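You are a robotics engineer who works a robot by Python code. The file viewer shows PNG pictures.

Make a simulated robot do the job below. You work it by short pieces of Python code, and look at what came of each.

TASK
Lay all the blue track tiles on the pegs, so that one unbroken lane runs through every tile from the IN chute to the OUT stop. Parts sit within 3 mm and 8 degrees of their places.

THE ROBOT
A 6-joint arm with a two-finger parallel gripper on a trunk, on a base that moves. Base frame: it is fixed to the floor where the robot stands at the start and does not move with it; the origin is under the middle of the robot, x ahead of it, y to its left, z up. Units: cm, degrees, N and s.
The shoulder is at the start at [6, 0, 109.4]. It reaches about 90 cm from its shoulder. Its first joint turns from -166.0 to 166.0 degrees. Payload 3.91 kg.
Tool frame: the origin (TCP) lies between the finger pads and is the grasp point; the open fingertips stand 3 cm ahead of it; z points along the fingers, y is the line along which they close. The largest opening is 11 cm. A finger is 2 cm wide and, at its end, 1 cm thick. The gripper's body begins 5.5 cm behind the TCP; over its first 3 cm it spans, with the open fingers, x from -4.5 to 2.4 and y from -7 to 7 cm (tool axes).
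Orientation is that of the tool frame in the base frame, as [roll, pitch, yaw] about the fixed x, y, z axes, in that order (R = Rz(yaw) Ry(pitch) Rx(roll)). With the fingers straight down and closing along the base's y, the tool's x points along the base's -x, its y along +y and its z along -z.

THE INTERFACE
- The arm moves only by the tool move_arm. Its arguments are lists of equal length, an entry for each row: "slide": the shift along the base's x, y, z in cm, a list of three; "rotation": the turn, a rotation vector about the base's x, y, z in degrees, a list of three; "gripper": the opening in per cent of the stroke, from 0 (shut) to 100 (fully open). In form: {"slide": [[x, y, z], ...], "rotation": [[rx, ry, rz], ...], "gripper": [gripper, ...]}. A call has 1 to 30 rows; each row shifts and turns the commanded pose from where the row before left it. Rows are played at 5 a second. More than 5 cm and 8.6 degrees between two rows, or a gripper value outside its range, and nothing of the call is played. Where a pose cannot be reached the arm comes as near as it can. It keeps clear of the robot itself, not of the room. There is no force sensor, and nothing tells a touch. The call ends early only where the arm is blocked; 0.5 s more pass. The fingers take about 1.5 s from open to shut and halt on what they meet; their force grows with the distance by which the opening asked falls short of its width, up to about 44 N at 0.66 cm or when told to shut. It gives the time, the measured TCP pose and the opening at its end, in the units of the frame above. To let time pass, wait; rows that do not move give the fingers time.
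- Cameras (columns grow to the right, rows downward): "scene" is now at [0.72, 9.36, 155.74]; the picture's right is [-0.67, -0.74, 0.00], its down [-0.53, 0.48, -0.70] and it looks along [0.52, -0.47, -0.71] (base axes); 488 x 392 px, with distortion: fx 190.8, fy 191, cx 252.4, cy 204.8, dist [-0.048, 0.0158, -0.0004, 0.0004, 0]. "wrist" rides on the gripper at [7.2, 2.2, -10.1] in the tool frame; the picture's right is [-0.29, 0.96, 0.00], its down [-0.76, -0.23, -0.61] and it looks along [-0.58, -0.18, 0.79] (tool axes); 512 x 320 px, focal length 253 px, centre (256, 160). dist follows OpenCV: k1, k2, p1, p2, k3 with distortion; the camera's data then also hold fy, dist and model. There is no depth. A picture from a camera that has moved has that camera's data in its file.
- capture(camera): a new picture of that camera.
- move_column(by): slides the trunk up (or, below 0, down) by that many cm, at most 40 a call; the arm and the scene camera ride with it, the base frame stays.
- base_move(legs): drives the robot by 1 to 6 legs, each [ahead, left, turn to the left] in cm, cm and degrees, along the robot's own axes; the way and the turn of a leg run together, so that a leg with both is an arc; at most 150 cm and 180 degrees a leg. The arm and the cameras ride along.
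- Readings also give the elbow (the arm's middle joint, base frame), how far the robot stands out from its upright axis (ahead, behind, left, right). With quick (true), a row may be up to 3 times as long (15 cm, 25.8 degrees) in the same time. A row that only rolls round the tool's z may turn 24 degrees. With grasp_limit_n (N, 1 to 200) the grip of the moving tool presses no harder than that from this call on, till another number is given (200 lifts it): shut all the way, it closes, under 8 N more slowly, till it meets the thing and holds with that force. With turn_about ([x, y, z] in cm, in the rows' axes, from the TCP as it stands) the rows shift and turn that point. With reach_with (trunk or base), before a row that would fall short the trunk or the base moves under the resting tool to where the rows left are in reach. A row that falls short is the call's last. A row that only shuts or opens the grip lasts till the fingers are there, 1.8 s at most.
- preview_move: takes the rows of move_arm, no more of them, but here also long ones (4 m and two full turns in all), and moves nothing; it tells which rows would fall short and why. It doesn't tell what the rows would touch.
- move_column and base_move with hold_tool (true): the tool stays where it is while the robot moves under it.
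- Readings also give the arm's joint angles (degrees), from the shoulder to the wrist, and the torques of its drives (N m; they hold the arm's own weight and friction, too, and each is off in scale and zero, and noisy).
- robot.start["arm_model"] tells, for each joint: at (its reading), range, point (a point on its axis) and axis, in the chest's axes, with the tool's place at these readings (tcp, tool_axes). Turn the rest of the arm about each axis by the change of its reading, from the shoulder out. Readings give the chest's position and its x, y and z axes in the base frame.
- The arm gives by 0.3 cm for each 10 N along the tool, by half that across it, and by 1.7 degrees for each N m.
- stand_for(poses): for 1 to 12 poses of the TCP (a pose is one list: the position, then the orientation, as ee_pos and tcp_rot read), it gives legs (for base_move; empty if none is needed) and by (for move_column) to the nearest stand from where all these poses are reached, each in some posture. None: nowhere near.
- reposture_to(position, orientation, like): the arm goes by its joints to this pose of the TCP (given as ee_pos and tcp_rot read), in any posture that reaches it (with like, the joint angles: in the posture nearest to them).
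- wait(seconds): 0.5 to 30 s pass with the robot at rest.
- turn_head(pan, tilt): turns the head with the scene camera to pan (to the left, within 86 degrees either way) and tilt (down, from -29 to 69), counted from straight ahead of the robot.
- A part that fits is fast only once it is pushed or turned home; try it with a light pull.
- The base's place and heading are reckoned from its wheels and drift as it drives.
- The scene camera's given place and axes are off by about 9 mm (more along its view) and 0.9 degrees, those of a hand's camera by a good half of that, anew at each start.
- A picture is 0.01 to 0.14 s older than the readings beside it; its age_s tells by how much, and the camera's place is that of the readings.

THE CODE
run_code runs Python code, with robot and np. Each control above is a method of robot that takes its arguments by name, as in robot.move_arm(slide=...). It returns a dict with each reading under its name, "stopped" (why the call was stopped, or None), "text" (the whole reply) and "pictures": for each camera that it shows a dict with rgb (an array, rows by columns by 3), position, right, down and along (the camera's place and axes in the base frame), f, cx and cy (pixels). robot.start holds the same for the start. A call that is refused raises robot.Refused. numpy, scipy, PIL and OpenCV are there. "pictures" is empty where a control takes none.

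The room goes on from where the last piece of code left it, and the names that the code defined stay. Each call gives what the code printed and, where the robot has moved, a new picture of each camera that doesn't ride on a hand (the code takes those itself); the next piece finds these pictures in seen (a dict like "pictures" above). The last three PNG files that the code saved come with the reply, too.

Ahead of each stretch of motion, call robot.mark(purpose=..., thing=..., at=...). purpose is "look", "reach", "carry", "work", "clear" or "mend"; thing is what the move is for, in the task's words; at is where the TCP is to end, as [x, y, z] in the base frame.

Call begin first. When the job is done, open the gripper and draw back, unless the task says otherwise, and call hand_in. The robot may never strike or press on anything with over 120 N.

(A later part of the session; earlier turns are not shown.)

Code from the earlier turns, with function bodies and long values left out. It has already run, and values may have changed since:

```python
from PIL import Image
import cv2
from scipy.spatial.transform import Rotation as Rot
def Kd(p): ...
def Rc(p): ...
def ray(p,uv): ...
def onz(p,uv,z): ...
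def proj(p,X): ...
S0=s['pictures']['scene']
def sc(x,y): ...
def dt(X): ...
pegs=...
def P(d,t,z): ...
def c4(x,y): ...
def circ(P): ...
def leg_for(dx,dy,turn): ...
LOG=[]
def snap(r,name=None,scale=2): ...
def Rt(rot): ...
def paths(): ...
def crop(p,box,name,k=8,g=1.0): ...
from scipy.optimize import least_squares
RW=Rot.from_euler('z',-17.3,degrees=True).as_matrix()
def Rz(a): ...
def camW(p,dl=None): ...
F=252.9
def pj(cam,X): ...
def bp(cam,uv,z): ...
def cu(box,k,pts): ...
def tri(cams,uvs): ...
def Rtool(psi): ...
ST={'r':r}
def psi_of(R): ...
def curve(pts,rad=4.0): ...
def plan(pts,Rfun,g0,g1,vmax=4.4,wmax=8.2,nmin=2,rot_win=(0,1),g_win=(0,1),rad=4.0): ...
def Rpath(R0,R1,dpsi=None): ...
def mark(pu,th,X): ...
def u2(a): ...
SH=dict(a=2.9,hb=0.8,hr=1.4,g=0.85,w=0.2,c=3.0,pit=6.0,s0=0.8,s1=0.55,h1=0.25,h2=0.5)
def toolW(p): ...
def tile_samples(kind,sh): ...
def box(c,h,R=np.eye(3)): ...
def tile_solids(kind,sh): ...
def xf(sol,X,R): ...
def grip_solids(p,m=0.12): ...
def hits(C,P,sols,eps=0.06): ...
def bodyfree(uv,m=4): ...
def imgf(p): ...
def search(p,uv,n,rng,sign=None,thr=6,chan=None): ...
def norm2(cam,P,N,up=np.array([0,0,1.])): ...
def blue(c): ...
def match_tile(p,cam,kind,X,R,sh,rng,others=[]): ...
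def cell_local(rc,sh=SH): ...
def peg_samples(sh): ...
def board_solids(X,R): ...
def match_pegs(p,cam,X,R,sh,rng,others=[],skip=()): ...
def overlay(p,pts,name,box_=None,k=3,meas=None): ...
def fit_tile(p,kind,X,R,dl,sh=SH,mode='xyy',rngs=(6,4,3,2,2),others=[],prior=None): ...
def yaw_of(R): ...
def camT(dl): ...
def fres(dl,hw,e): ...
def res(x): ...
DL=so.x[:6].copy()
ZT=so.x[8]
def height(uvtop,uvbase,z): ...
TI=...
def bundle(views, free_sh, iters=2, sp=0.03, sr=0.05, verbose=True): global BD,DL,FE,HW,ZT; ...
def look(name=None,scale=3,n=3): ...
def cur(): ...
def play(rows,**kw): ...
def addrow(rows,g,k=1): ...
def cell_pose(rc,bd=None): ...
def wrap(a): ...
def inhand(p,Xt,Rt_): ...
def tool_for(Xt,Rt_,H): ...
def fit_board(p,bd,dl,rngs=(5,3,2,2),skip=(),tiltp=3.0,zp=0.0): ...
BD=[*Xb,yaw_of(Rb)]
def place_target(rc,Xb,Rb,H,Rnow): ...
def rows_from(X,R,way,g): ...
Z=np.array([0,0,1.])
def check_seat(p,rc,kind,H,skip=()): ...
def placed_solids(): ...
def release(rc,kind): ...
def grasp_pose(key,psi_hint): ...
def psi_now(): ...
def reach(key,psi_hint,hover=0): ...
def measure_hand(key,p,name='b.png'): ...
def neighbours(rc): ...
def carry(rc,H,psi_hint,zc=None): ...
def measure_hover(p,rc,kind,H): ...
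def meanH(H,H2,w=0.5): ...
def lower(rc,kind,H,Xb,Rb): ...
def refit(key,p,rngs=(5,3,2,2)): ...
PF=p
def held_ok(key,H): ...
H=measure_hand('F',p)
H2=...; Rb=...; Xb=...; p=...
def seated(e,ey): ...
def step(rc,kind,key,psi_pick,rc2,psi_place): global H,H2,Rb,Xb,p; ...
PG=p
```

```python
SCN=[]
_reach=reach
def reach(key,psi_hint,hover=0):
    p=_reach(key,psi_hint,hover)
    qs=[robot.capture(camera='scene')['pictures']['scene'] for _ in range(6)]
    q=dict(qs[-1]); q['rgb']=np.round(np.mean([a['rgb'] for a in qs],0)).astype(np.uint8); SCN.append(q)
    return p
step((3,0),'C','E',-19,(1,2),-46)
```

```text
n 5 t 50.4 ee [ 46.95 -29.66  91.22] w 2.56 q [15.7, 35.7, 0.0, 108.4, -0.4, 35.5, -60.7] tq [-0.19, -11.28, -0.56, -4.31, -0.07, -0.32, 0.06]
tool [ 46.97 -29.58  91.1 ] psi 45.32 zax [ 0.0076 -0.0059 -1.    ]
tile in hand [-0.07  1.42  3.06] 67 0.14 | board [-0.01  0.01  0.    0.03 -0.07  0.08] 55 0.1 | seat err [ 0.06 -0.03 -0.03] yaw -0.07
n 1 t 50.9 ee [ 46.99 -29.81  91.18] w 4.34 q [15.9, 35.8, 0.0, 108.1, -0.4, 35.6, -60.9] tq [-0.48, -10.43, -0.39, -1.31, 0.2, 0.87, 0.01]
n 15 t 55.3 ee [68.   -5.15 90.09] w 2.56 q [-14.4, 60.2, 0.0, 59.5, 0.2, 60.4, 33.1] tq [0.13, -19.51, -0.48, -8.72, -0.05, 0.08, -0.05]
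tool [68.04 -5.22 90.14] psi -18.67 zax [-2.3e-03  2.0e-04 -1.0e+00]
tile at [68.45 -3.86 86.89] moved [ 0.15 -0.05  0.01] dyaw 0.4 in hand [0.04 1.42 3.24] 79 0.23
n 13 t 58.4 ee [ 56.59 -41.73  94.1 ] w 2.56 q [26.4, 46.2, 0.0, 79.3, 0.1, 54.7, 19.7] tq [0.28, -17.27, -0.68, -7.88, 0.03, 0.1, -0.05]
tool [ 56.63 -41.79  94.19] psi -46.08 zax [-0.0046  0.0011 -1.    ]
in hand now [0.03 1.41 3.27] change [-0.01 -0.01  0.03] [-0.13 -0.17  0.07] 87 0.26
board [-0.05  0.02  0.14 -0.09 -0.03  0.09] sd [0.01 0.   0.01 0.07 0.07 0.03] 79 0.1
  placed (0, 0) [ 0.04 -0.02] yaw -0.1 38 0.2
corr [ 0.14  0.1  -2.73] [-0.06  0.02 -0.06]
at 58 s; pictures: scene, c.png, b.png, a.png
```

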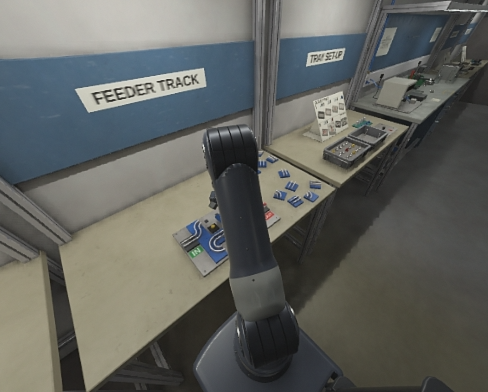

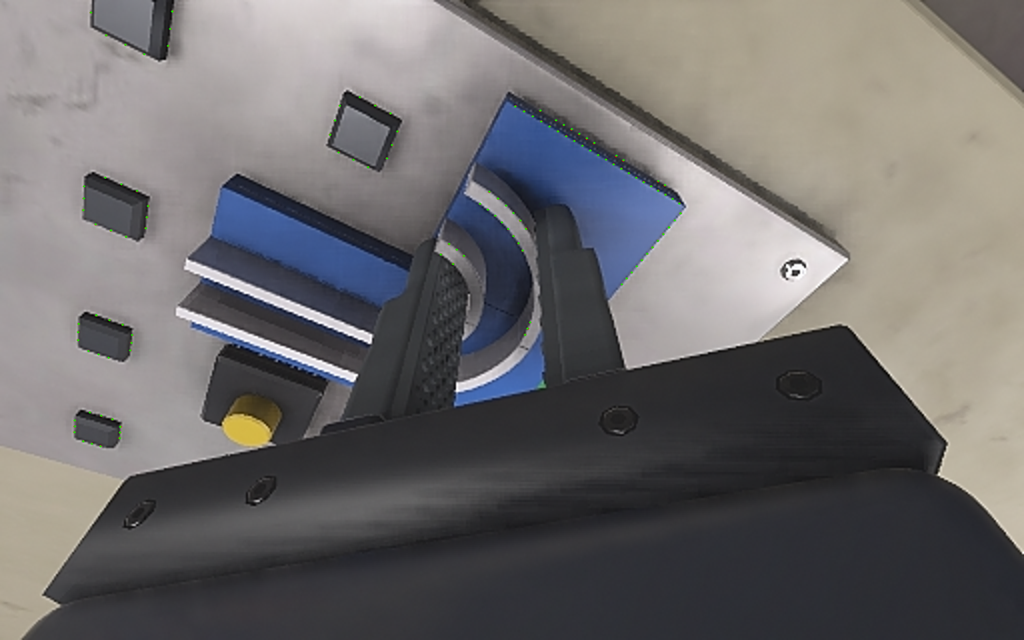

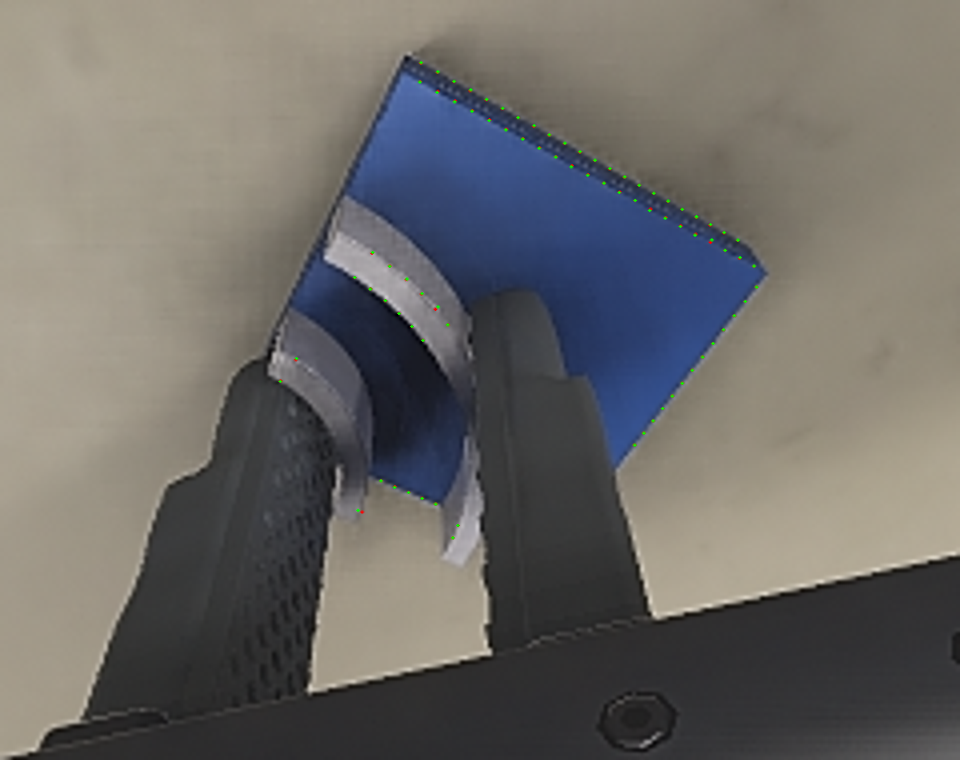

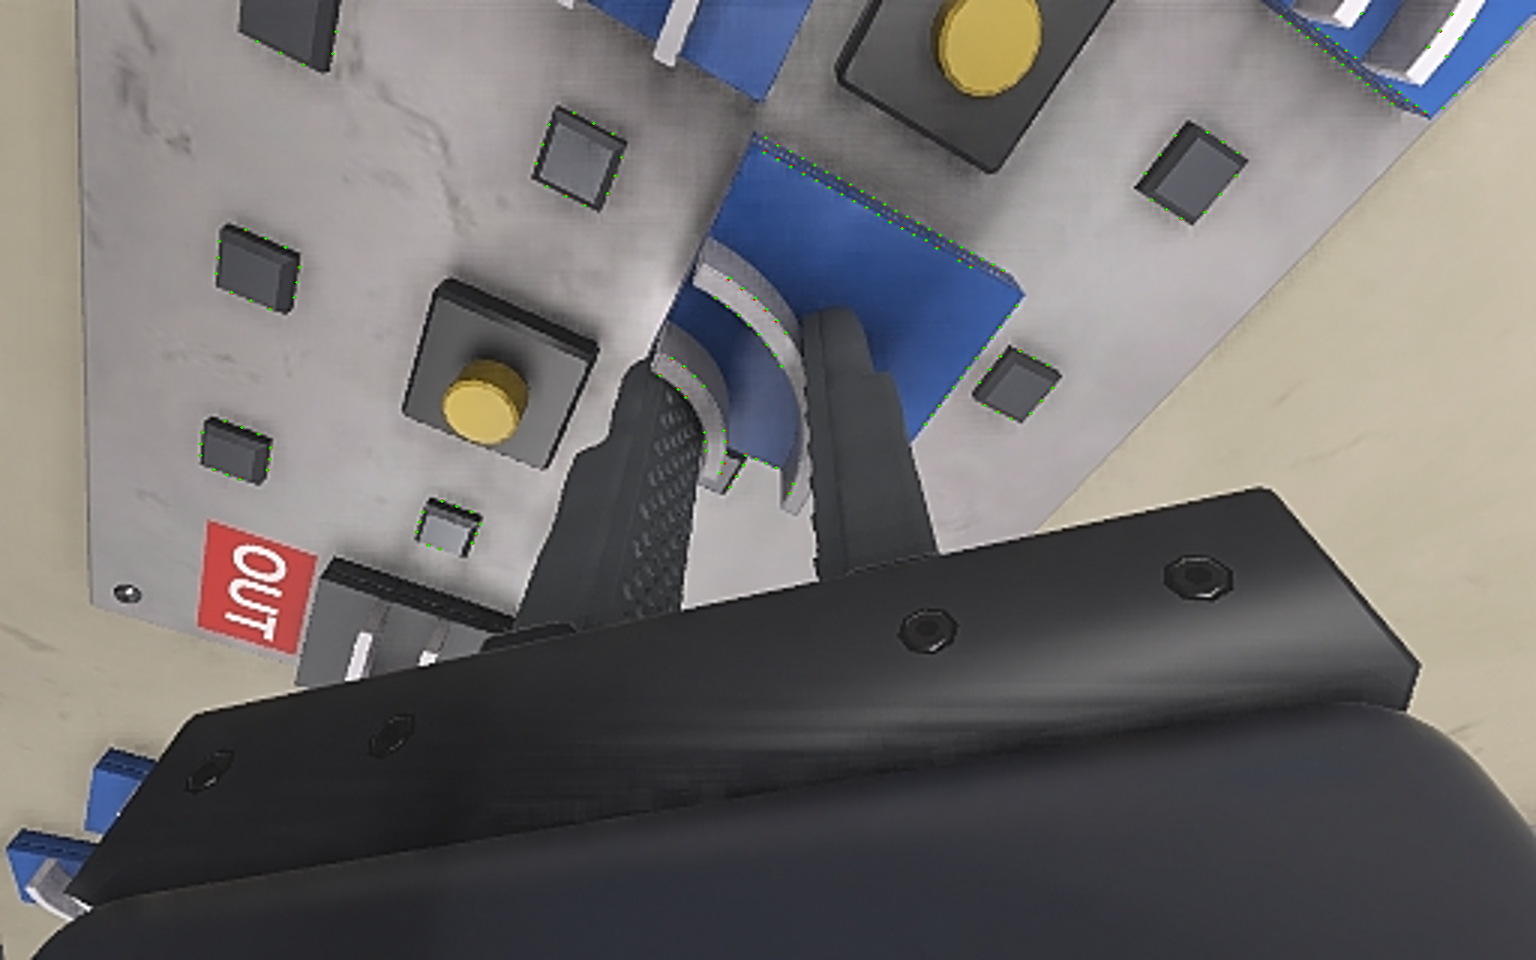

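```python
e,ey=lower((1,2),'C',meanH(H,H2,0.4),Xb,Rb)
if seated(e,ey): release((1,2),'C')
print(ST['r']['text'])
crop(PG,(440,0,512,110),'a.png',9,0.5)
crop(PF,(420,130,512,300),'b.png',7,0.45)
q=SCN[-1]
Image.fromarray(q['rgb']).point(lambda v:min(255,int(255*(v/255)**0.6))).crop((140,130,488,392)).resize((1392,1048),Image.BICUBIC).save('c.png')
```

```text
n 5 t 59.7 ee [ 56.74 -41.75  91.72] w 2.56 q [26.0, 48.8, 0.0, 79.9, -0.2, 51.1, 20.7] tq [-0.15, -13.72, -0.6, -4.86, 0.32, -0.21, -0.07]
tool [ 56.74 -41.61  91.77] psi -46.56 zax [ 0.0018 -0.0044 -1.    ]
tile in hand [0.05 1.41 3.25] 93 0.33 | board [-0.11  0.04  0.13 -0.11 -0.11  0.05] 82 0.1 | seat err [0.05 0.05 0.33] yaw -0.45
NOT SEATED?
clock: 59.7
ee_pos: [41.76, -56.73, 91.72]
tcp_rot: [-180.0, 0.2, 116.2]
width: 2.56
joint angles: [26.0, 48.8, 0.0, 79.9, -0.2, 51.1, 20.7]
joint torques: [-0.15, -13.72, -0.6, -4.86, 0.32, -0.21, -0.07]
elbow: [24.27, -40.02, 135.59]
joints allow a turn about the tool's z of: [150.0, -190.0]
trunk travel left (down, up): [-53.4, 5.6]
robot x, y, heading: [-0.26, -20.52, -17.3]
stands out: [56.5, 29.6, 29.6, 29.6]
chest position: [-0.23, -20.73, 109.33]
chest axes: [[0.9549, -0.297, -0.0004], [0.297, 0.9549, 0.0001], [0.0003, -0.0002, 1.0]]
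head pan, tilt: [-42.3, 45.3]
at 60 s; pictures: scene, a.png, b.png, c.png
```

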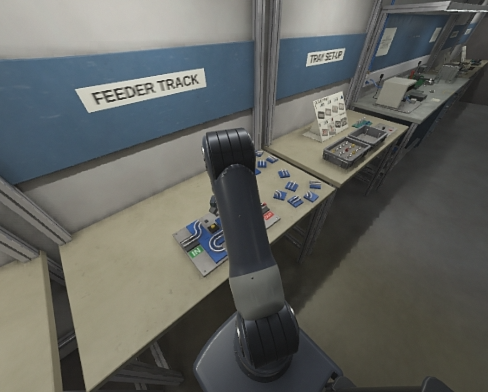

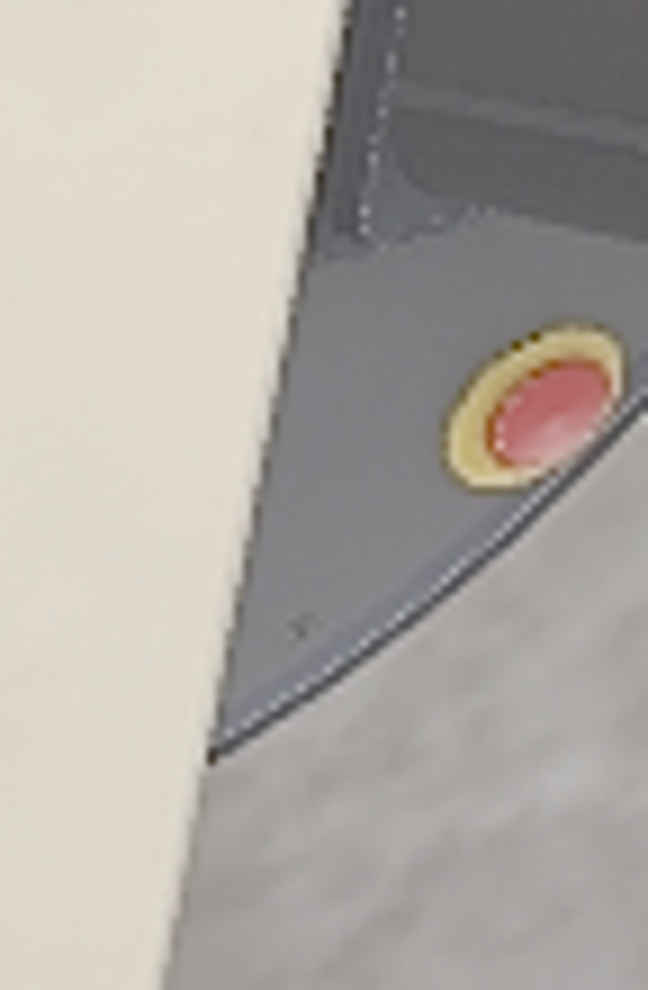

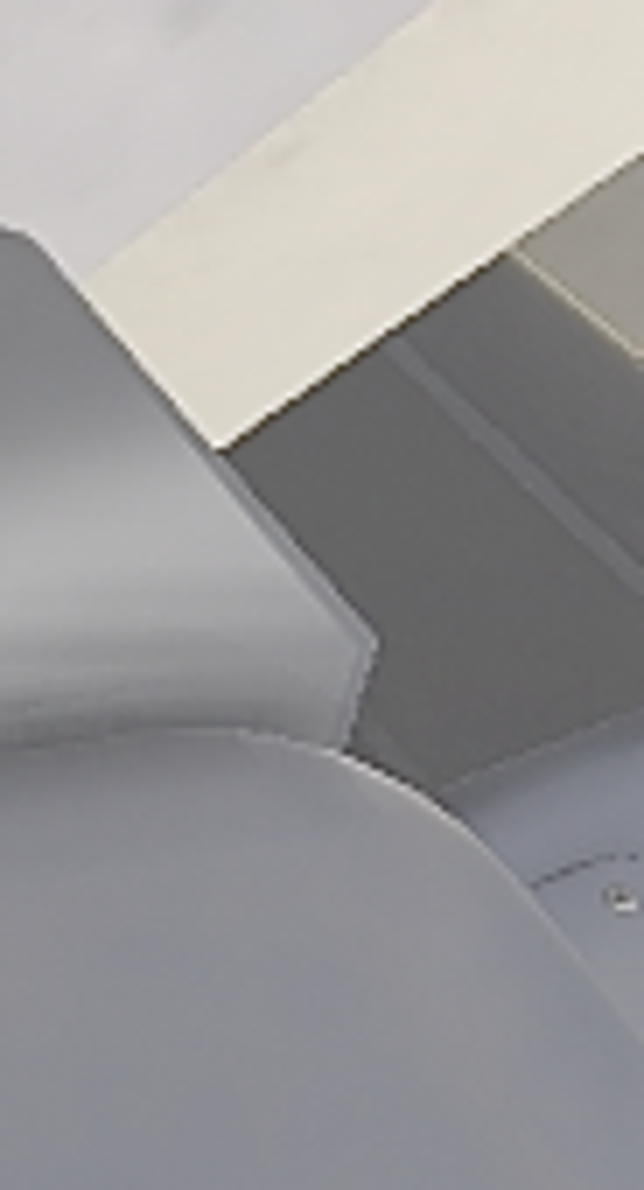

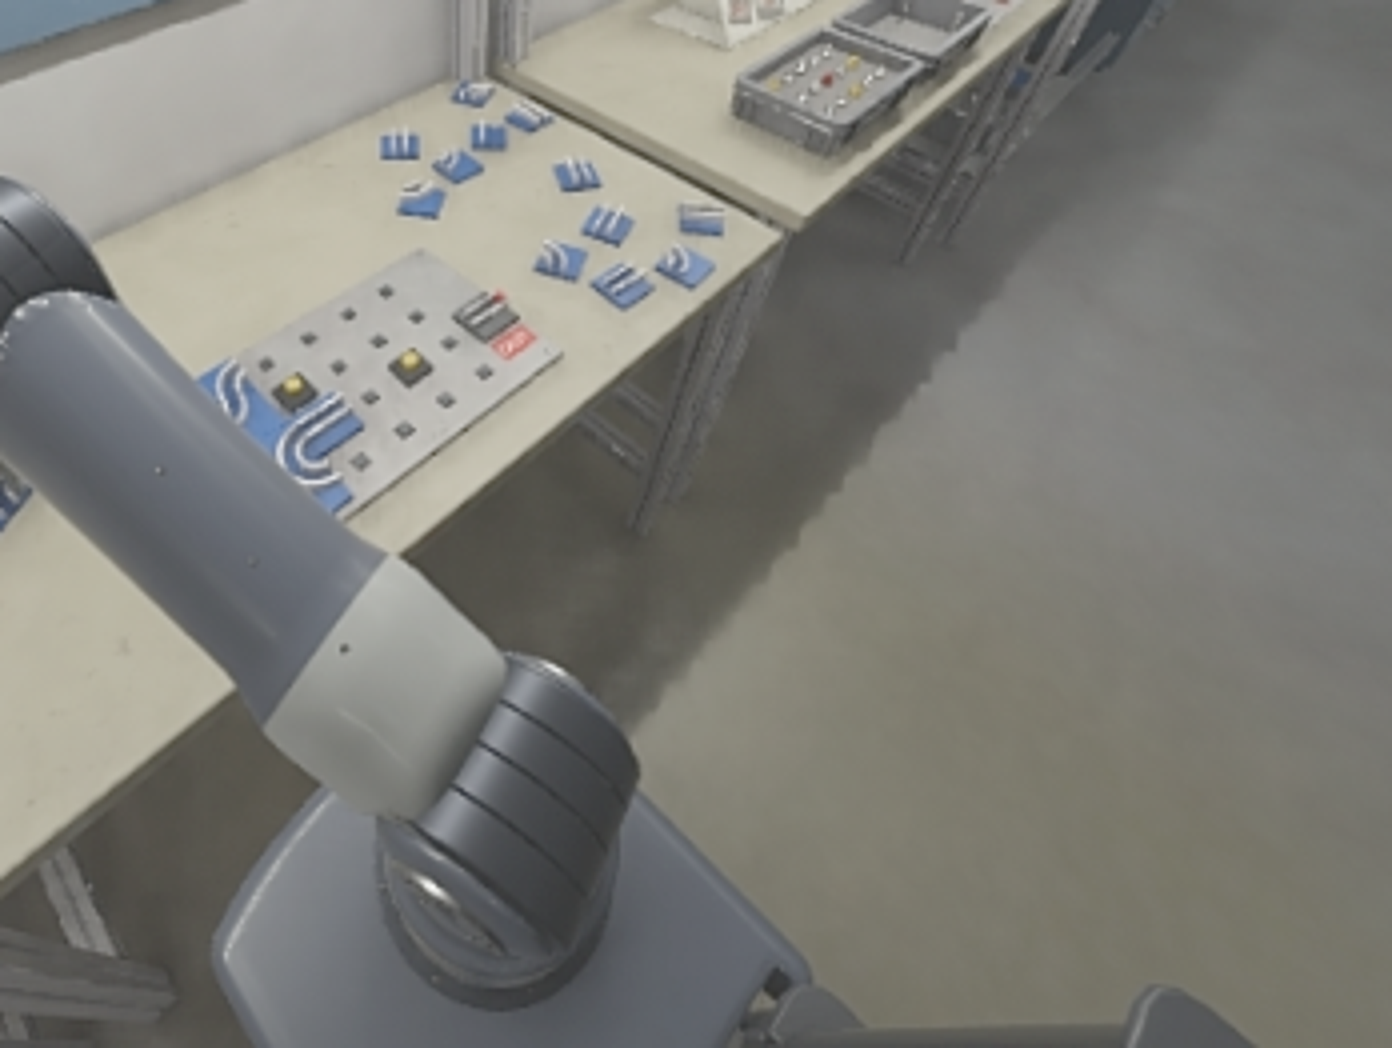

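```python
def nudge(rc,kind,H,e,ey,gain=1.3,dz=0.0):
    X,R=cur(); Rb_=Rz(BD[3]); ct=X+R@H[0]; dR=Rz(-ey)
    Xn=ct+dR@(X-ct)-Rb_@np.array([e[0],e[1],0])*gain+Z*dz
    mark('carry','blue track tile',Xn-Z*e[2])
    play(rows_from(X,R,[(Xn,dR@R)],0)); p=look(); return check_seat(p,rc,kind,H)
e,ey=nudge((1,2),'C',meanH(H,H2,0.4),e,ey)
```

```text
n 1 t 60.4 ee [ 56.77 -41.64  91.37] w 2.57 q [26.3, 49.1, 0.0, 80.1, 0.3, 50.6, 19.7] tq [-0.32, -17.23, -0.44, -6.98, 0.1, 0.14, -0.07]
tool [ 56.8  -41.55  91.35] psi -46.11 zax [ 0.0053  0.0016 -1.    ]
tile in hand [0.05 1.41 3.24] 91 0.29 | board [-0.04  0.14  0.07 -0.03 -0.12  0.1 ] 82 0.09 | seat err [ 0.04  0.03 -0.01] yaw 0.00
at 60 s; pictures: scene, a.png
```

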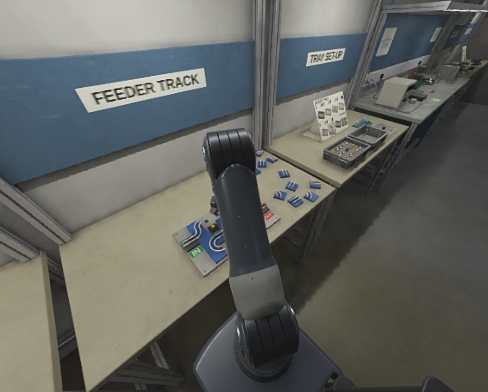

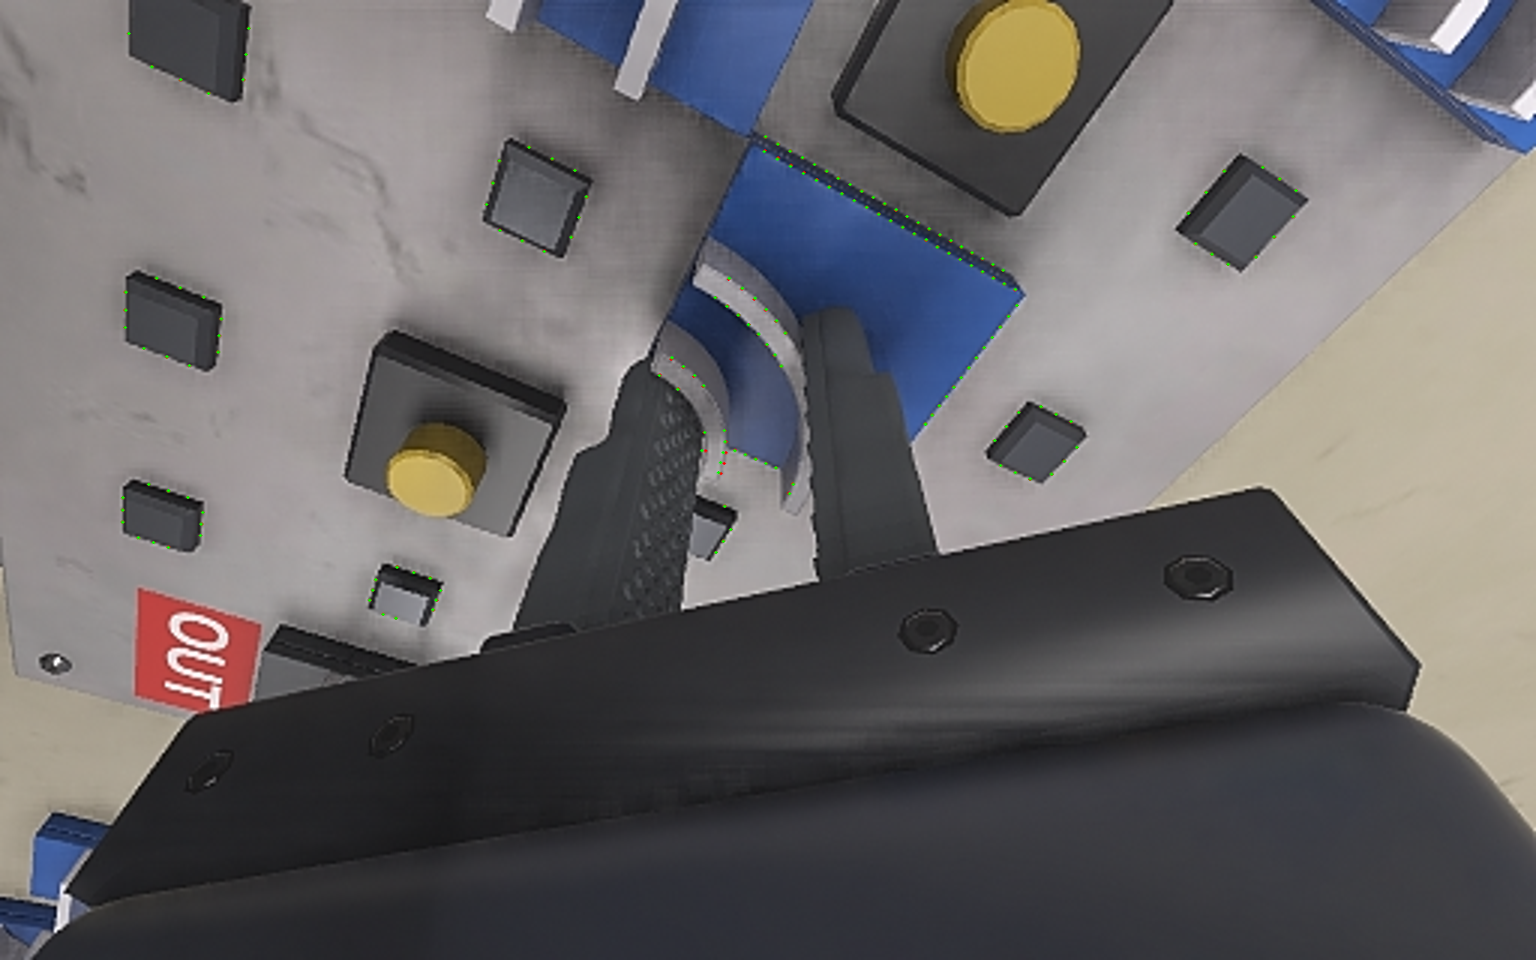

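```python
RC=RW.T@np.array([-0.26,-20.52,0]); print('robot centre W',RC)
cg=camW(PG,DL); cf=camW(PF,DL)
edge=cu((440,0),9,[(210,762),(400,655),(530,535),(645,410)])
for z in (15,20,25,30,35,40):
    Q=bp(cg,edge,z)-RC; print(z,np.hypot(Q[:,0],Q[:,1]).round(1),'col foot',(bp(cg,cu((440,0),9,[(400,160),(470,205),(645,240),(365,235),(400,10)]),z)-RC)[:,:2].round(1).tolist())
def atx(cam,uv,x):
    uv=np.asarray(uv,float).reshape(-1,2); v=np.c_[(uv[:,0]-255.5)/F,(uv[:,1]-159.5)/F,np.ones(len(uv))]@cam[1].T
    return cam[0]+v*((x+RC[0]-cam[0][0])/v[:,0])[:,None]-RC
pts=cu((420,130),7,[(440,795),(640,705),(620,897),(535,885),(640,1030),(510,248),(640,355),(390,345),(640,590),(380,740)])
for x in (8,12,16,20): print(x,atx(cf,pts,x)[:,1:].round(1).tolist())
q=SCN[-1]
pl=cu((140,130),4,[(255,1048),(213,950),(250,875),(328,790),(640,790),(725,875),(805,955),(812,985)])+0.5
for z in (45,60,70,80,85,90): print(z,((onz(q,pl,z)@RW)-RC)[:,:2].round(1).tolist())
print('cam',q['position']@RW-RC)
print('table edge W',bp(cg,[(478,0),(463,84),(445,183)],ZT-SH['hb']).round(1).tolist())
for i,pp in enumerate(LOG):
    X,R=toolW(pp); print(i,X.round(1),round(psi_of(R)))
```

```text
robot centre W [  5.85389461 -19.66900907   0.        ]
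15 [36.8 38.2 38.  37.8] col foot [[-20.1, 11.0], [-22.7, 13.3], [-28.7, 16.4], [-19.4, 13.2], [-19.1, 6.1]]
20 [32.5 33.6 33.3 33.1] col foot [[-16.6, 9.1], [-19.0, 11.3], [-24.7, 14.2], [-15.9, 11.2], [-15.7, 4.5]]
25 [28.4 29.1 28.7 28.3] col foot [[-13.0, 7.3], [-15.4, 9.3], [-20.8, 12.1], [-12.4, 9.3], [-12.2, 2.9]]
30 [24.4 24.7 24.1 23.6] col foot [[-9.5, 5.5], [-11.7, 7.4], [-16.8, 9.9], [-9.0, 7.3], [-8.8, 1.4]]
35 [20.7 20.4 19.5 18.9] col foot [[-6.0, 3.6], [-8.1, 5.4], [-12.8, 7.8], [-5.5, 5.3], [-5.3, -0.2]]
40 [17.3 16.3 15.1 14.2] col foot [[-2.5, 1.8], [-4.4, 3.4], [-8.8, 5.7], [-2.0, 3.4], [-1.9, -1.8]]
8 [[-1.5, 80.2], [-5.8, 80.6], [-3.0, 83.6], [-1.8, 82.7], [-1.6, 85.8], [-10.8, 70.3], [-10.8, 74.3], [-7.4, 70.5], [-7.4, 78.6], [-1.2, 78.6]]
12 [[-2.6, 82.2], [-6.6, 82.5], [-4.0, 85.3], [-2.9, 84.5], [-2.7, 87.4], [-11.2, 73.1], [-11.2, 76.7], [-8.1, 73.3], [-8.0, 80.7], [-2.4, 80.7]]
16 [[-3.8, 84.2], [-7.3, 84.5], [-5.0, 87.0], [-4.0, 86.3], [-3.8, 88.9], [-11.5, 75.9], [-11.5, 79.2], [-8.7, 76.1], [-8.7, 82.8], [-3.6, 82.8]]
20 [[-4.9, 86.2], [-8.1, 86.5], [-6.0, 88.8], [-5.1, 88.1], [-5.0, 90.4], [-11.9, 78.7], [-11.9, 81.7], [-9.4, 78.9], [-9.3, 85.0], [-4.7, 85.0]]
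45 [[13.7, 25.3], [23.7, 24.5], [26.9, 17.6], [27.9, 5.4], [1.4, -23.7], [-11.1, -24.1], [-21.5, -24.4], [-23.3, -22.7]]
60 [[11.9, 23.2], [20.6, 22.4], [23.4, 16.5], [24.2, 5.9], [1.3, -19.3], [-9.5, -19.6], [-18.4, -19.9], [-20.0, -18.4]]
70 [[10.8, 21.7], [18.6, 21.1], [21.0, 15.7], [21.8, 6.3], [1.3, -16.3], [-8.4, -16.6], [-16.4, -16.8], [-17.8, -15.5]]
80 [[9.7, 20.3], [16.5, 19.7], [18.7, 15.0], [19.4, 6.6], [1.2, -13.3], [-7.3, -13.6], [-14.4, -13.8], [-15.6, -12.6]]
85 [[9.1, 19.5], [15.5, 19.0], [17.5, 14.6], [18.2, 6.8], [1.2, -11.8], [-6.7, -12.1], [-13.4, -12.3], [-14.5, -11.1]]
90 [[8.5, 18.8], [14.5, 18.3], [16.4, 14.2], [17.0, 7.0], [1.2, -10.3], [-6.2, -10.5], [-12.3, -10.7], [-13.4, -9.7]]
cam [  0.99663364   9.27601323 155.74      ]
table edge W [[36.1, -36.0, 85.9], [36.1, -30.3, 85.9], [36.2, -19.6, 85.9]]
0 [ 44.2   5.2 118.5] 0
1 [54.5 -3.8 97.4] 15
2 [54.5 -3.8 97.4] 15
3 [54.5 -3.8 97.4] 15
4 [54.1 -3.3 90. ] 15
5 [ 51.1 -29.7  94.2] -46
6 [ 50.9 -29.5  91.2] -46
7 [53.2 10.2 90. ] 47
8 [ 59.4 -28.   94. ] 135
9 [ 59.  -27.6  91.3] 135
10 [ 73.5 -13.5  90.1] 95
11 [ 62.8 -29.8  94. ] 136
12 [ 62.9 -29.7  91.3] 136
13 [64.4  9.3 90. ] 102
14 [ 51.7 -34.7  94.4] 89
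15 [ 51.9 -34.6  91.2] 89
16 [ 48.7 -14.7  89.9] 51
17 [ 46.7 -29.7  94.2] 45
18 [ 47.  -29.6  91.1] 45
19 [68.  -5.2 90.1] -19
20 [ 56.6 -41.8  94.2] -46
21 [ 56.7 -41.6  91.8] -47
22 [ 56.8 -41.6  91.3] -46
at 60 s; pictures: none, as the robot has not moved
```

```python
def scam(q,x):
    q2=dict(q); R=Rot.from_rotvec(np.radians(x[3:6])).as_matrix()@Rot.from_matrix(Rc(q)).as_matrix()
    q2['position']=np.array(q['position'])+x[:3]; q2['right'],q2['down'],q2['along']=R[:,0],R[:,1],R[:,2]; return q2
def calib_scene(q,rcs,uvs):
    Pw=np.array([RW@(np.array(BD[:3])+Rz(BD[3])@cell_local(rc)+[0,0,.3]) for rc in rcs])
    so=least_squares(lambda x:np.r_[(proj(scam(q,x),Pw)-uvs).ravel()/0.3,x[:3]/1.0,x[3:]/0.8],np.zeros(6)); print(so.x.round(2),np.abs(so.fun[:-6]*0.3).max().round(2)); return scam(q,so.x)
def topdown(q,z,d0,d1,t0,t1,k=16):
    dd,tt=np.meshgrid(np.arange(d1,d0,-1/k),np.arange(t1,t0,-1/k),indexing='ij')
    uv=proj(q,np.c_[dd.ravel(),tt.ravel(),np.full(dd.size,z)]@RW.T).astype(np.float32)
    im=cv2.remap(q['rgb'],uv[:,0].reshape(dd.shape),uv[:,1].reshape(dd.shape),cv2.INTER_CUBIC)
    for d in range(int(np.ceil(d0/10))*10,int(d1),10): cv2.putText(im,str(d),(2,int((d1-d)*k)),0,0.5,(255,0,0),1); cv2.line(im,(0,int((d1-d)*k)),(im.shape[1],int((d1-d)*k)),(255,0,0),1)
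    for t in range(int(np.ceil(t0/10))*10,int(t1),10): cv2.putText(im,str(t),(int((t1-t)*k),12),0,0.5,(255,0,0),1); cv2.line(im,(int((t1-t)*k),0),(int((t1-t)*k),im.shape[0]),(255,0,0),1)
    return im
rcs0=[(0,0),(0,1),(0,2),(0,3),(0,4),(1,0),(1,2),(1,3),(1,4),(2,0),(2,1),(2,2),(2,4),(3,0),(3,1),(3,2),(3,3),(3,4)]
Q0=calib_scene(S0,rcs0,np.array([sc(*a) for a in pegs]))
Q1=calib_scene(SCN[-1],[(0,1),(0,2),(0,3),(0,4),(1,2),(1,3),(1,4),(2,2),(2,4),(3,1),(3,2),(3,3),(3,4)],cu((140,130),4,[(266,364),(308,339),(348,314),(386,291),(339,367),(378,341),(416,317),(370,398),(449,343),(360,461),(404,430),(445,400),(484,372)]))
Image.fromarray(np.hstack([topdown(Q0,ZT,32,102,-106,-60,16),topdown(Q1,ZT,32,102,-106,-60,16)])).save('a.png')
Image.fromarray(np.hstack([topdown(Q0,ZT+1.4,32,102,-106,-60,16),topdown(Q1,ZT+1.4,32,102,-106,-60,16)])).save('b.png')
print('leg foot',(onz(Q0,[(1020/3-.5,785/3-.5),(1035/3-.5,788/3-.5)],0)@RW).round(1),(onz(Q1,cu((140,130),4,[(627,527),(645,535)]),0)@RW).round(1))
crop(SCN[-1],(228,143,288,188),'c.png',20)
```

```text
[ 0.16 -0.73 -0.33 -0.15 -0.14 -0.76] 0.26
[-0.03 -0.72 -0.06 -0.15 -0.11 -0.98] 0.25
leg foot [[  39.7  -98.5    0. ]
 [  36.9 -101.8    0. ]] [[ 41.3 -97.3   0. ]
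 [ 37.3 -98.6   0. ]]
at 60 s; pictures: a.png, b.png, c.png
```

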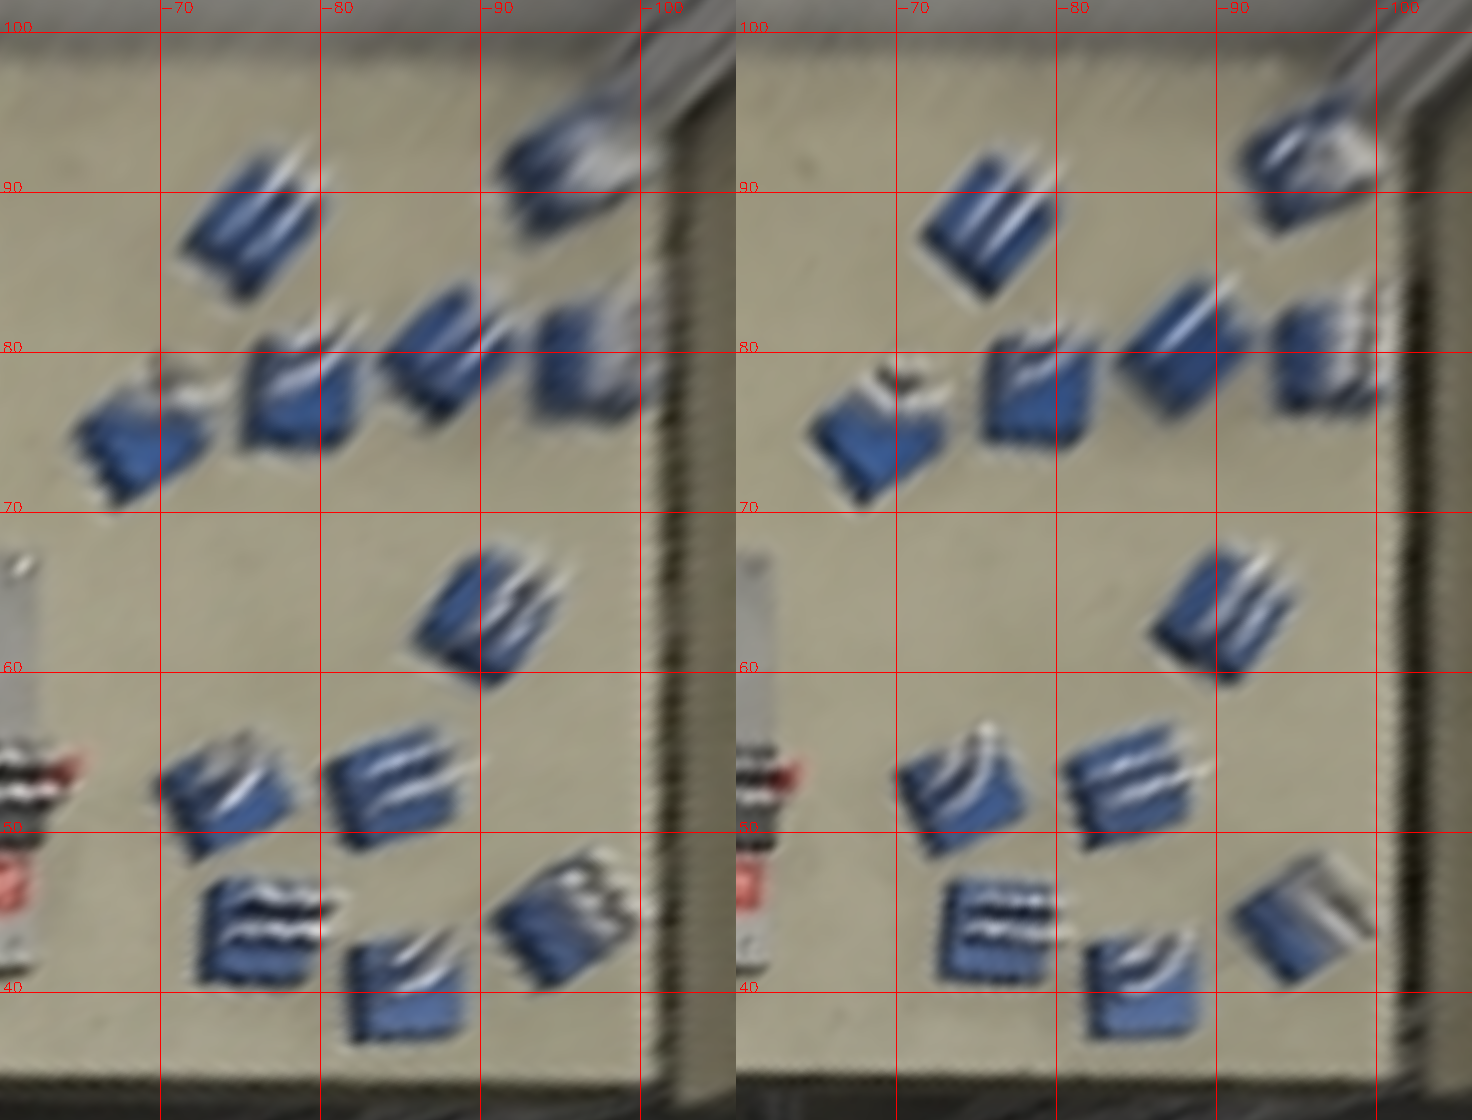

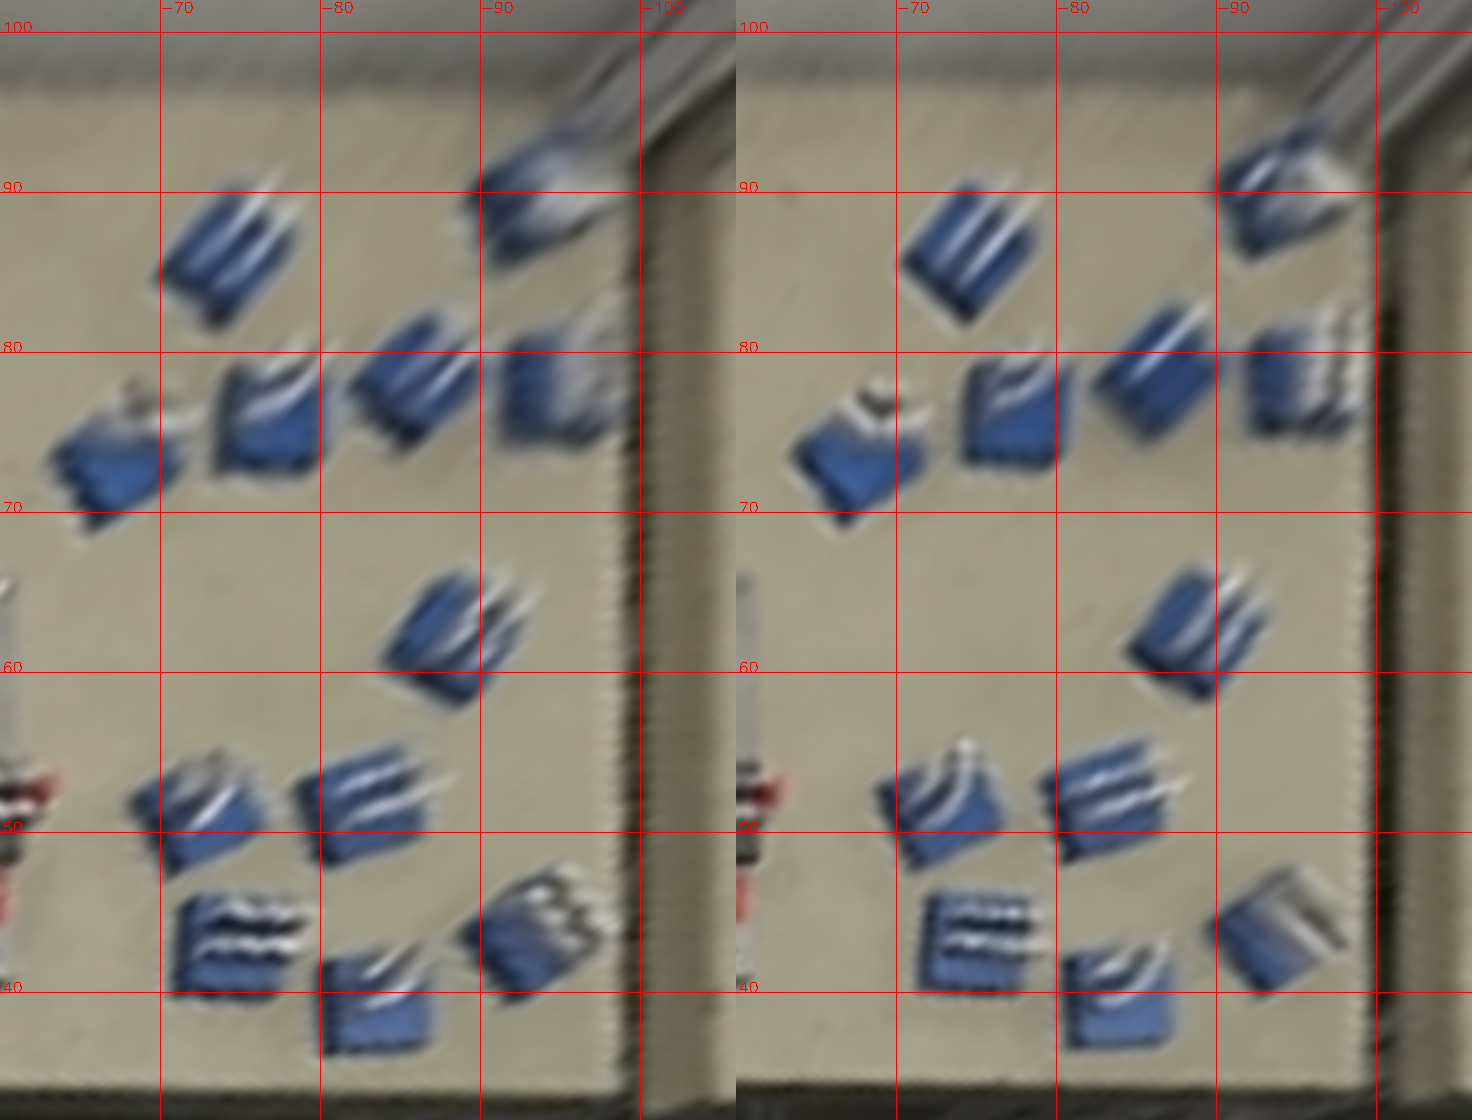

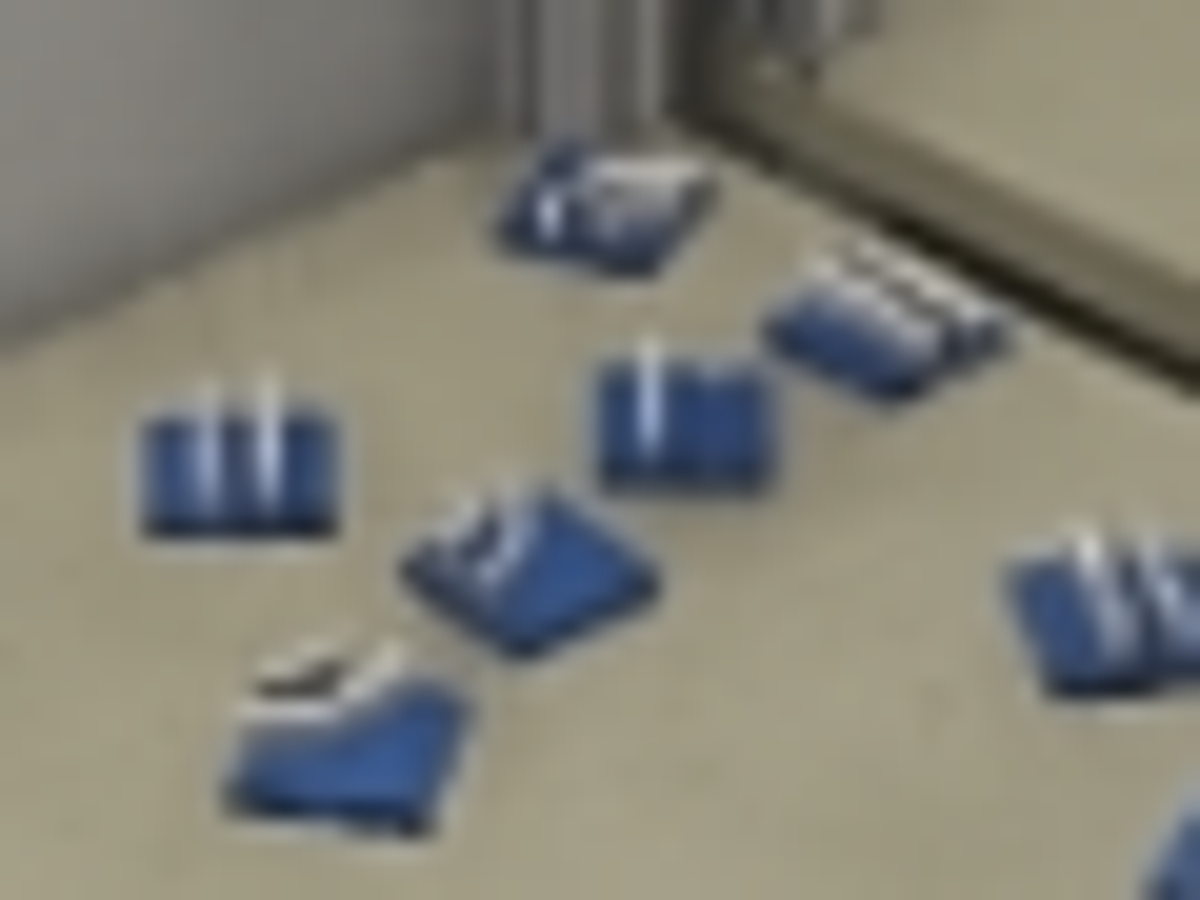

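```python
release((1,2),'C')
X,R=cur()
mv=np.array([14.5,-72.5,0])-RC; print(mv)
up=np.array([63.3,-90.4,103])-mv
mark('clear','blue track tile',up)
rows=plan([X,[X[0],X[1],98],up],Rpath(R,Rtool(-32)),40,40,rot_win=(0.35,1),rad=3)
play(rows); PH=look('b.png',2)
```

```text
n 1 t 61.2 ee [ 56.8  -41.66  91.35] w 4.35 q [26.3, 49.2, 0.0, 80.0, 0.3, 50.7, 19.7] tq [0.51, -16.52, -0.51, -7.37, -0.02, 0.04, -0.1]
[  8.64610539 -52.83099093   0.        ]
n 6 t 62.8 ee [ 54.52 -37.59 102.82] w 4.35 q [22.8, 33.5, 0.0, 83.5, -0.2, 63.3, 9.1] tq [0.89, -13.39, -0.59, -8.9, 0.11, 0.22, -0.13]
tool [ 54.51 -37.47 102.89] psi -31.82 zax [-5.9e-03 -9.0e-04 -1.0e+00]
at 63 s; pictures: scene, b.png
```

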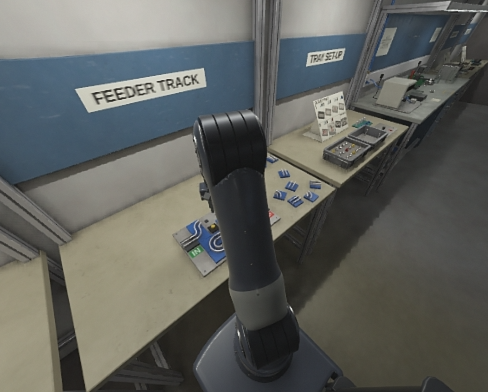

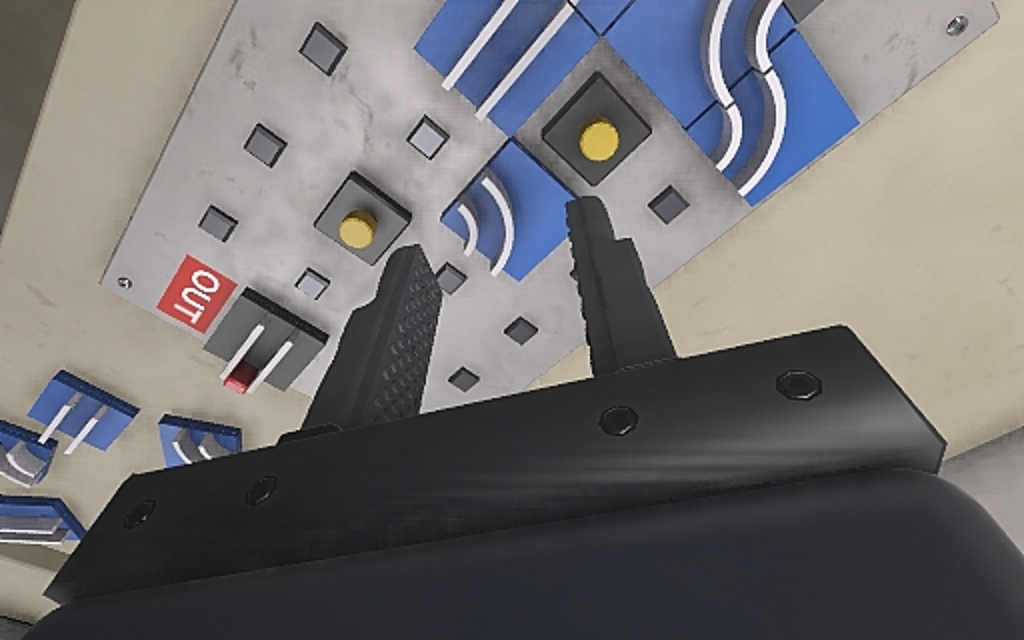

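```python
mark('reach','blue track tiles right of the board',[63.3,-90.4,103])
r=robot.base_move(legs=[[float(mv[0]),float(mv[1]),0]]); ST['r']=r; print(r['text'])
RC=RW.T@np.array(r['robot x, y, heading'][:2]+[0]); print(RC)
p=look('a.png')
def scene_avg():
    qs=[robot.capture(camera='scene')['pictures']['scene'] for _ in range(6)]
    q=dict(qs[-1]); q['rgb']=np.round(np.mean([a['rgb'] for a in qs],0)).astype(np.uint8); SCN.append(q); return q
q=scene_avg(); Image.fromarray(q['rgb']).resize((1464,1176),Image.BICUBIC).save('c.png')
```

```text
clock: 66.0
ee_pos: [34.02, -104.43, 102.81]
tcp_rot: [-179.7, -0.4, 131.4]
width: 4.35
joint angles: [22.7, 33.6, 0.0, 83.4, -0.1, 63.4, 9.1]
joint torques: [0.41, -14.11, -0.51, -8.32, -0.13, -0.03, -0.03]
elbow: [12.07, -86.35, 141.4]
trunk travel left (down, up): [-53.4, 5.6]
robot x, y, heading: [-7.27, -73.9, -16.3]
stands out: [54.0, 29.6, 29.6, 29.6]
chest position: [-7.43, -73.51, 109.37]
chest axes: [[0.9583, -0.2859, -0.0007], [0.2859, 0.9583, -0.0002], [0.0007, 0.0, 1.0]]
head pan, tilt: [-42.3, 45.3]
[ 15.03489218 -72.71873842   0.        ]
tool [ 63.58 -89.57 102.78] psi -31.28 zax [-7.5e-03  3.0e-04 -1.0e+00]
at 66 s; pictures: scene, a.png, c.png
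```

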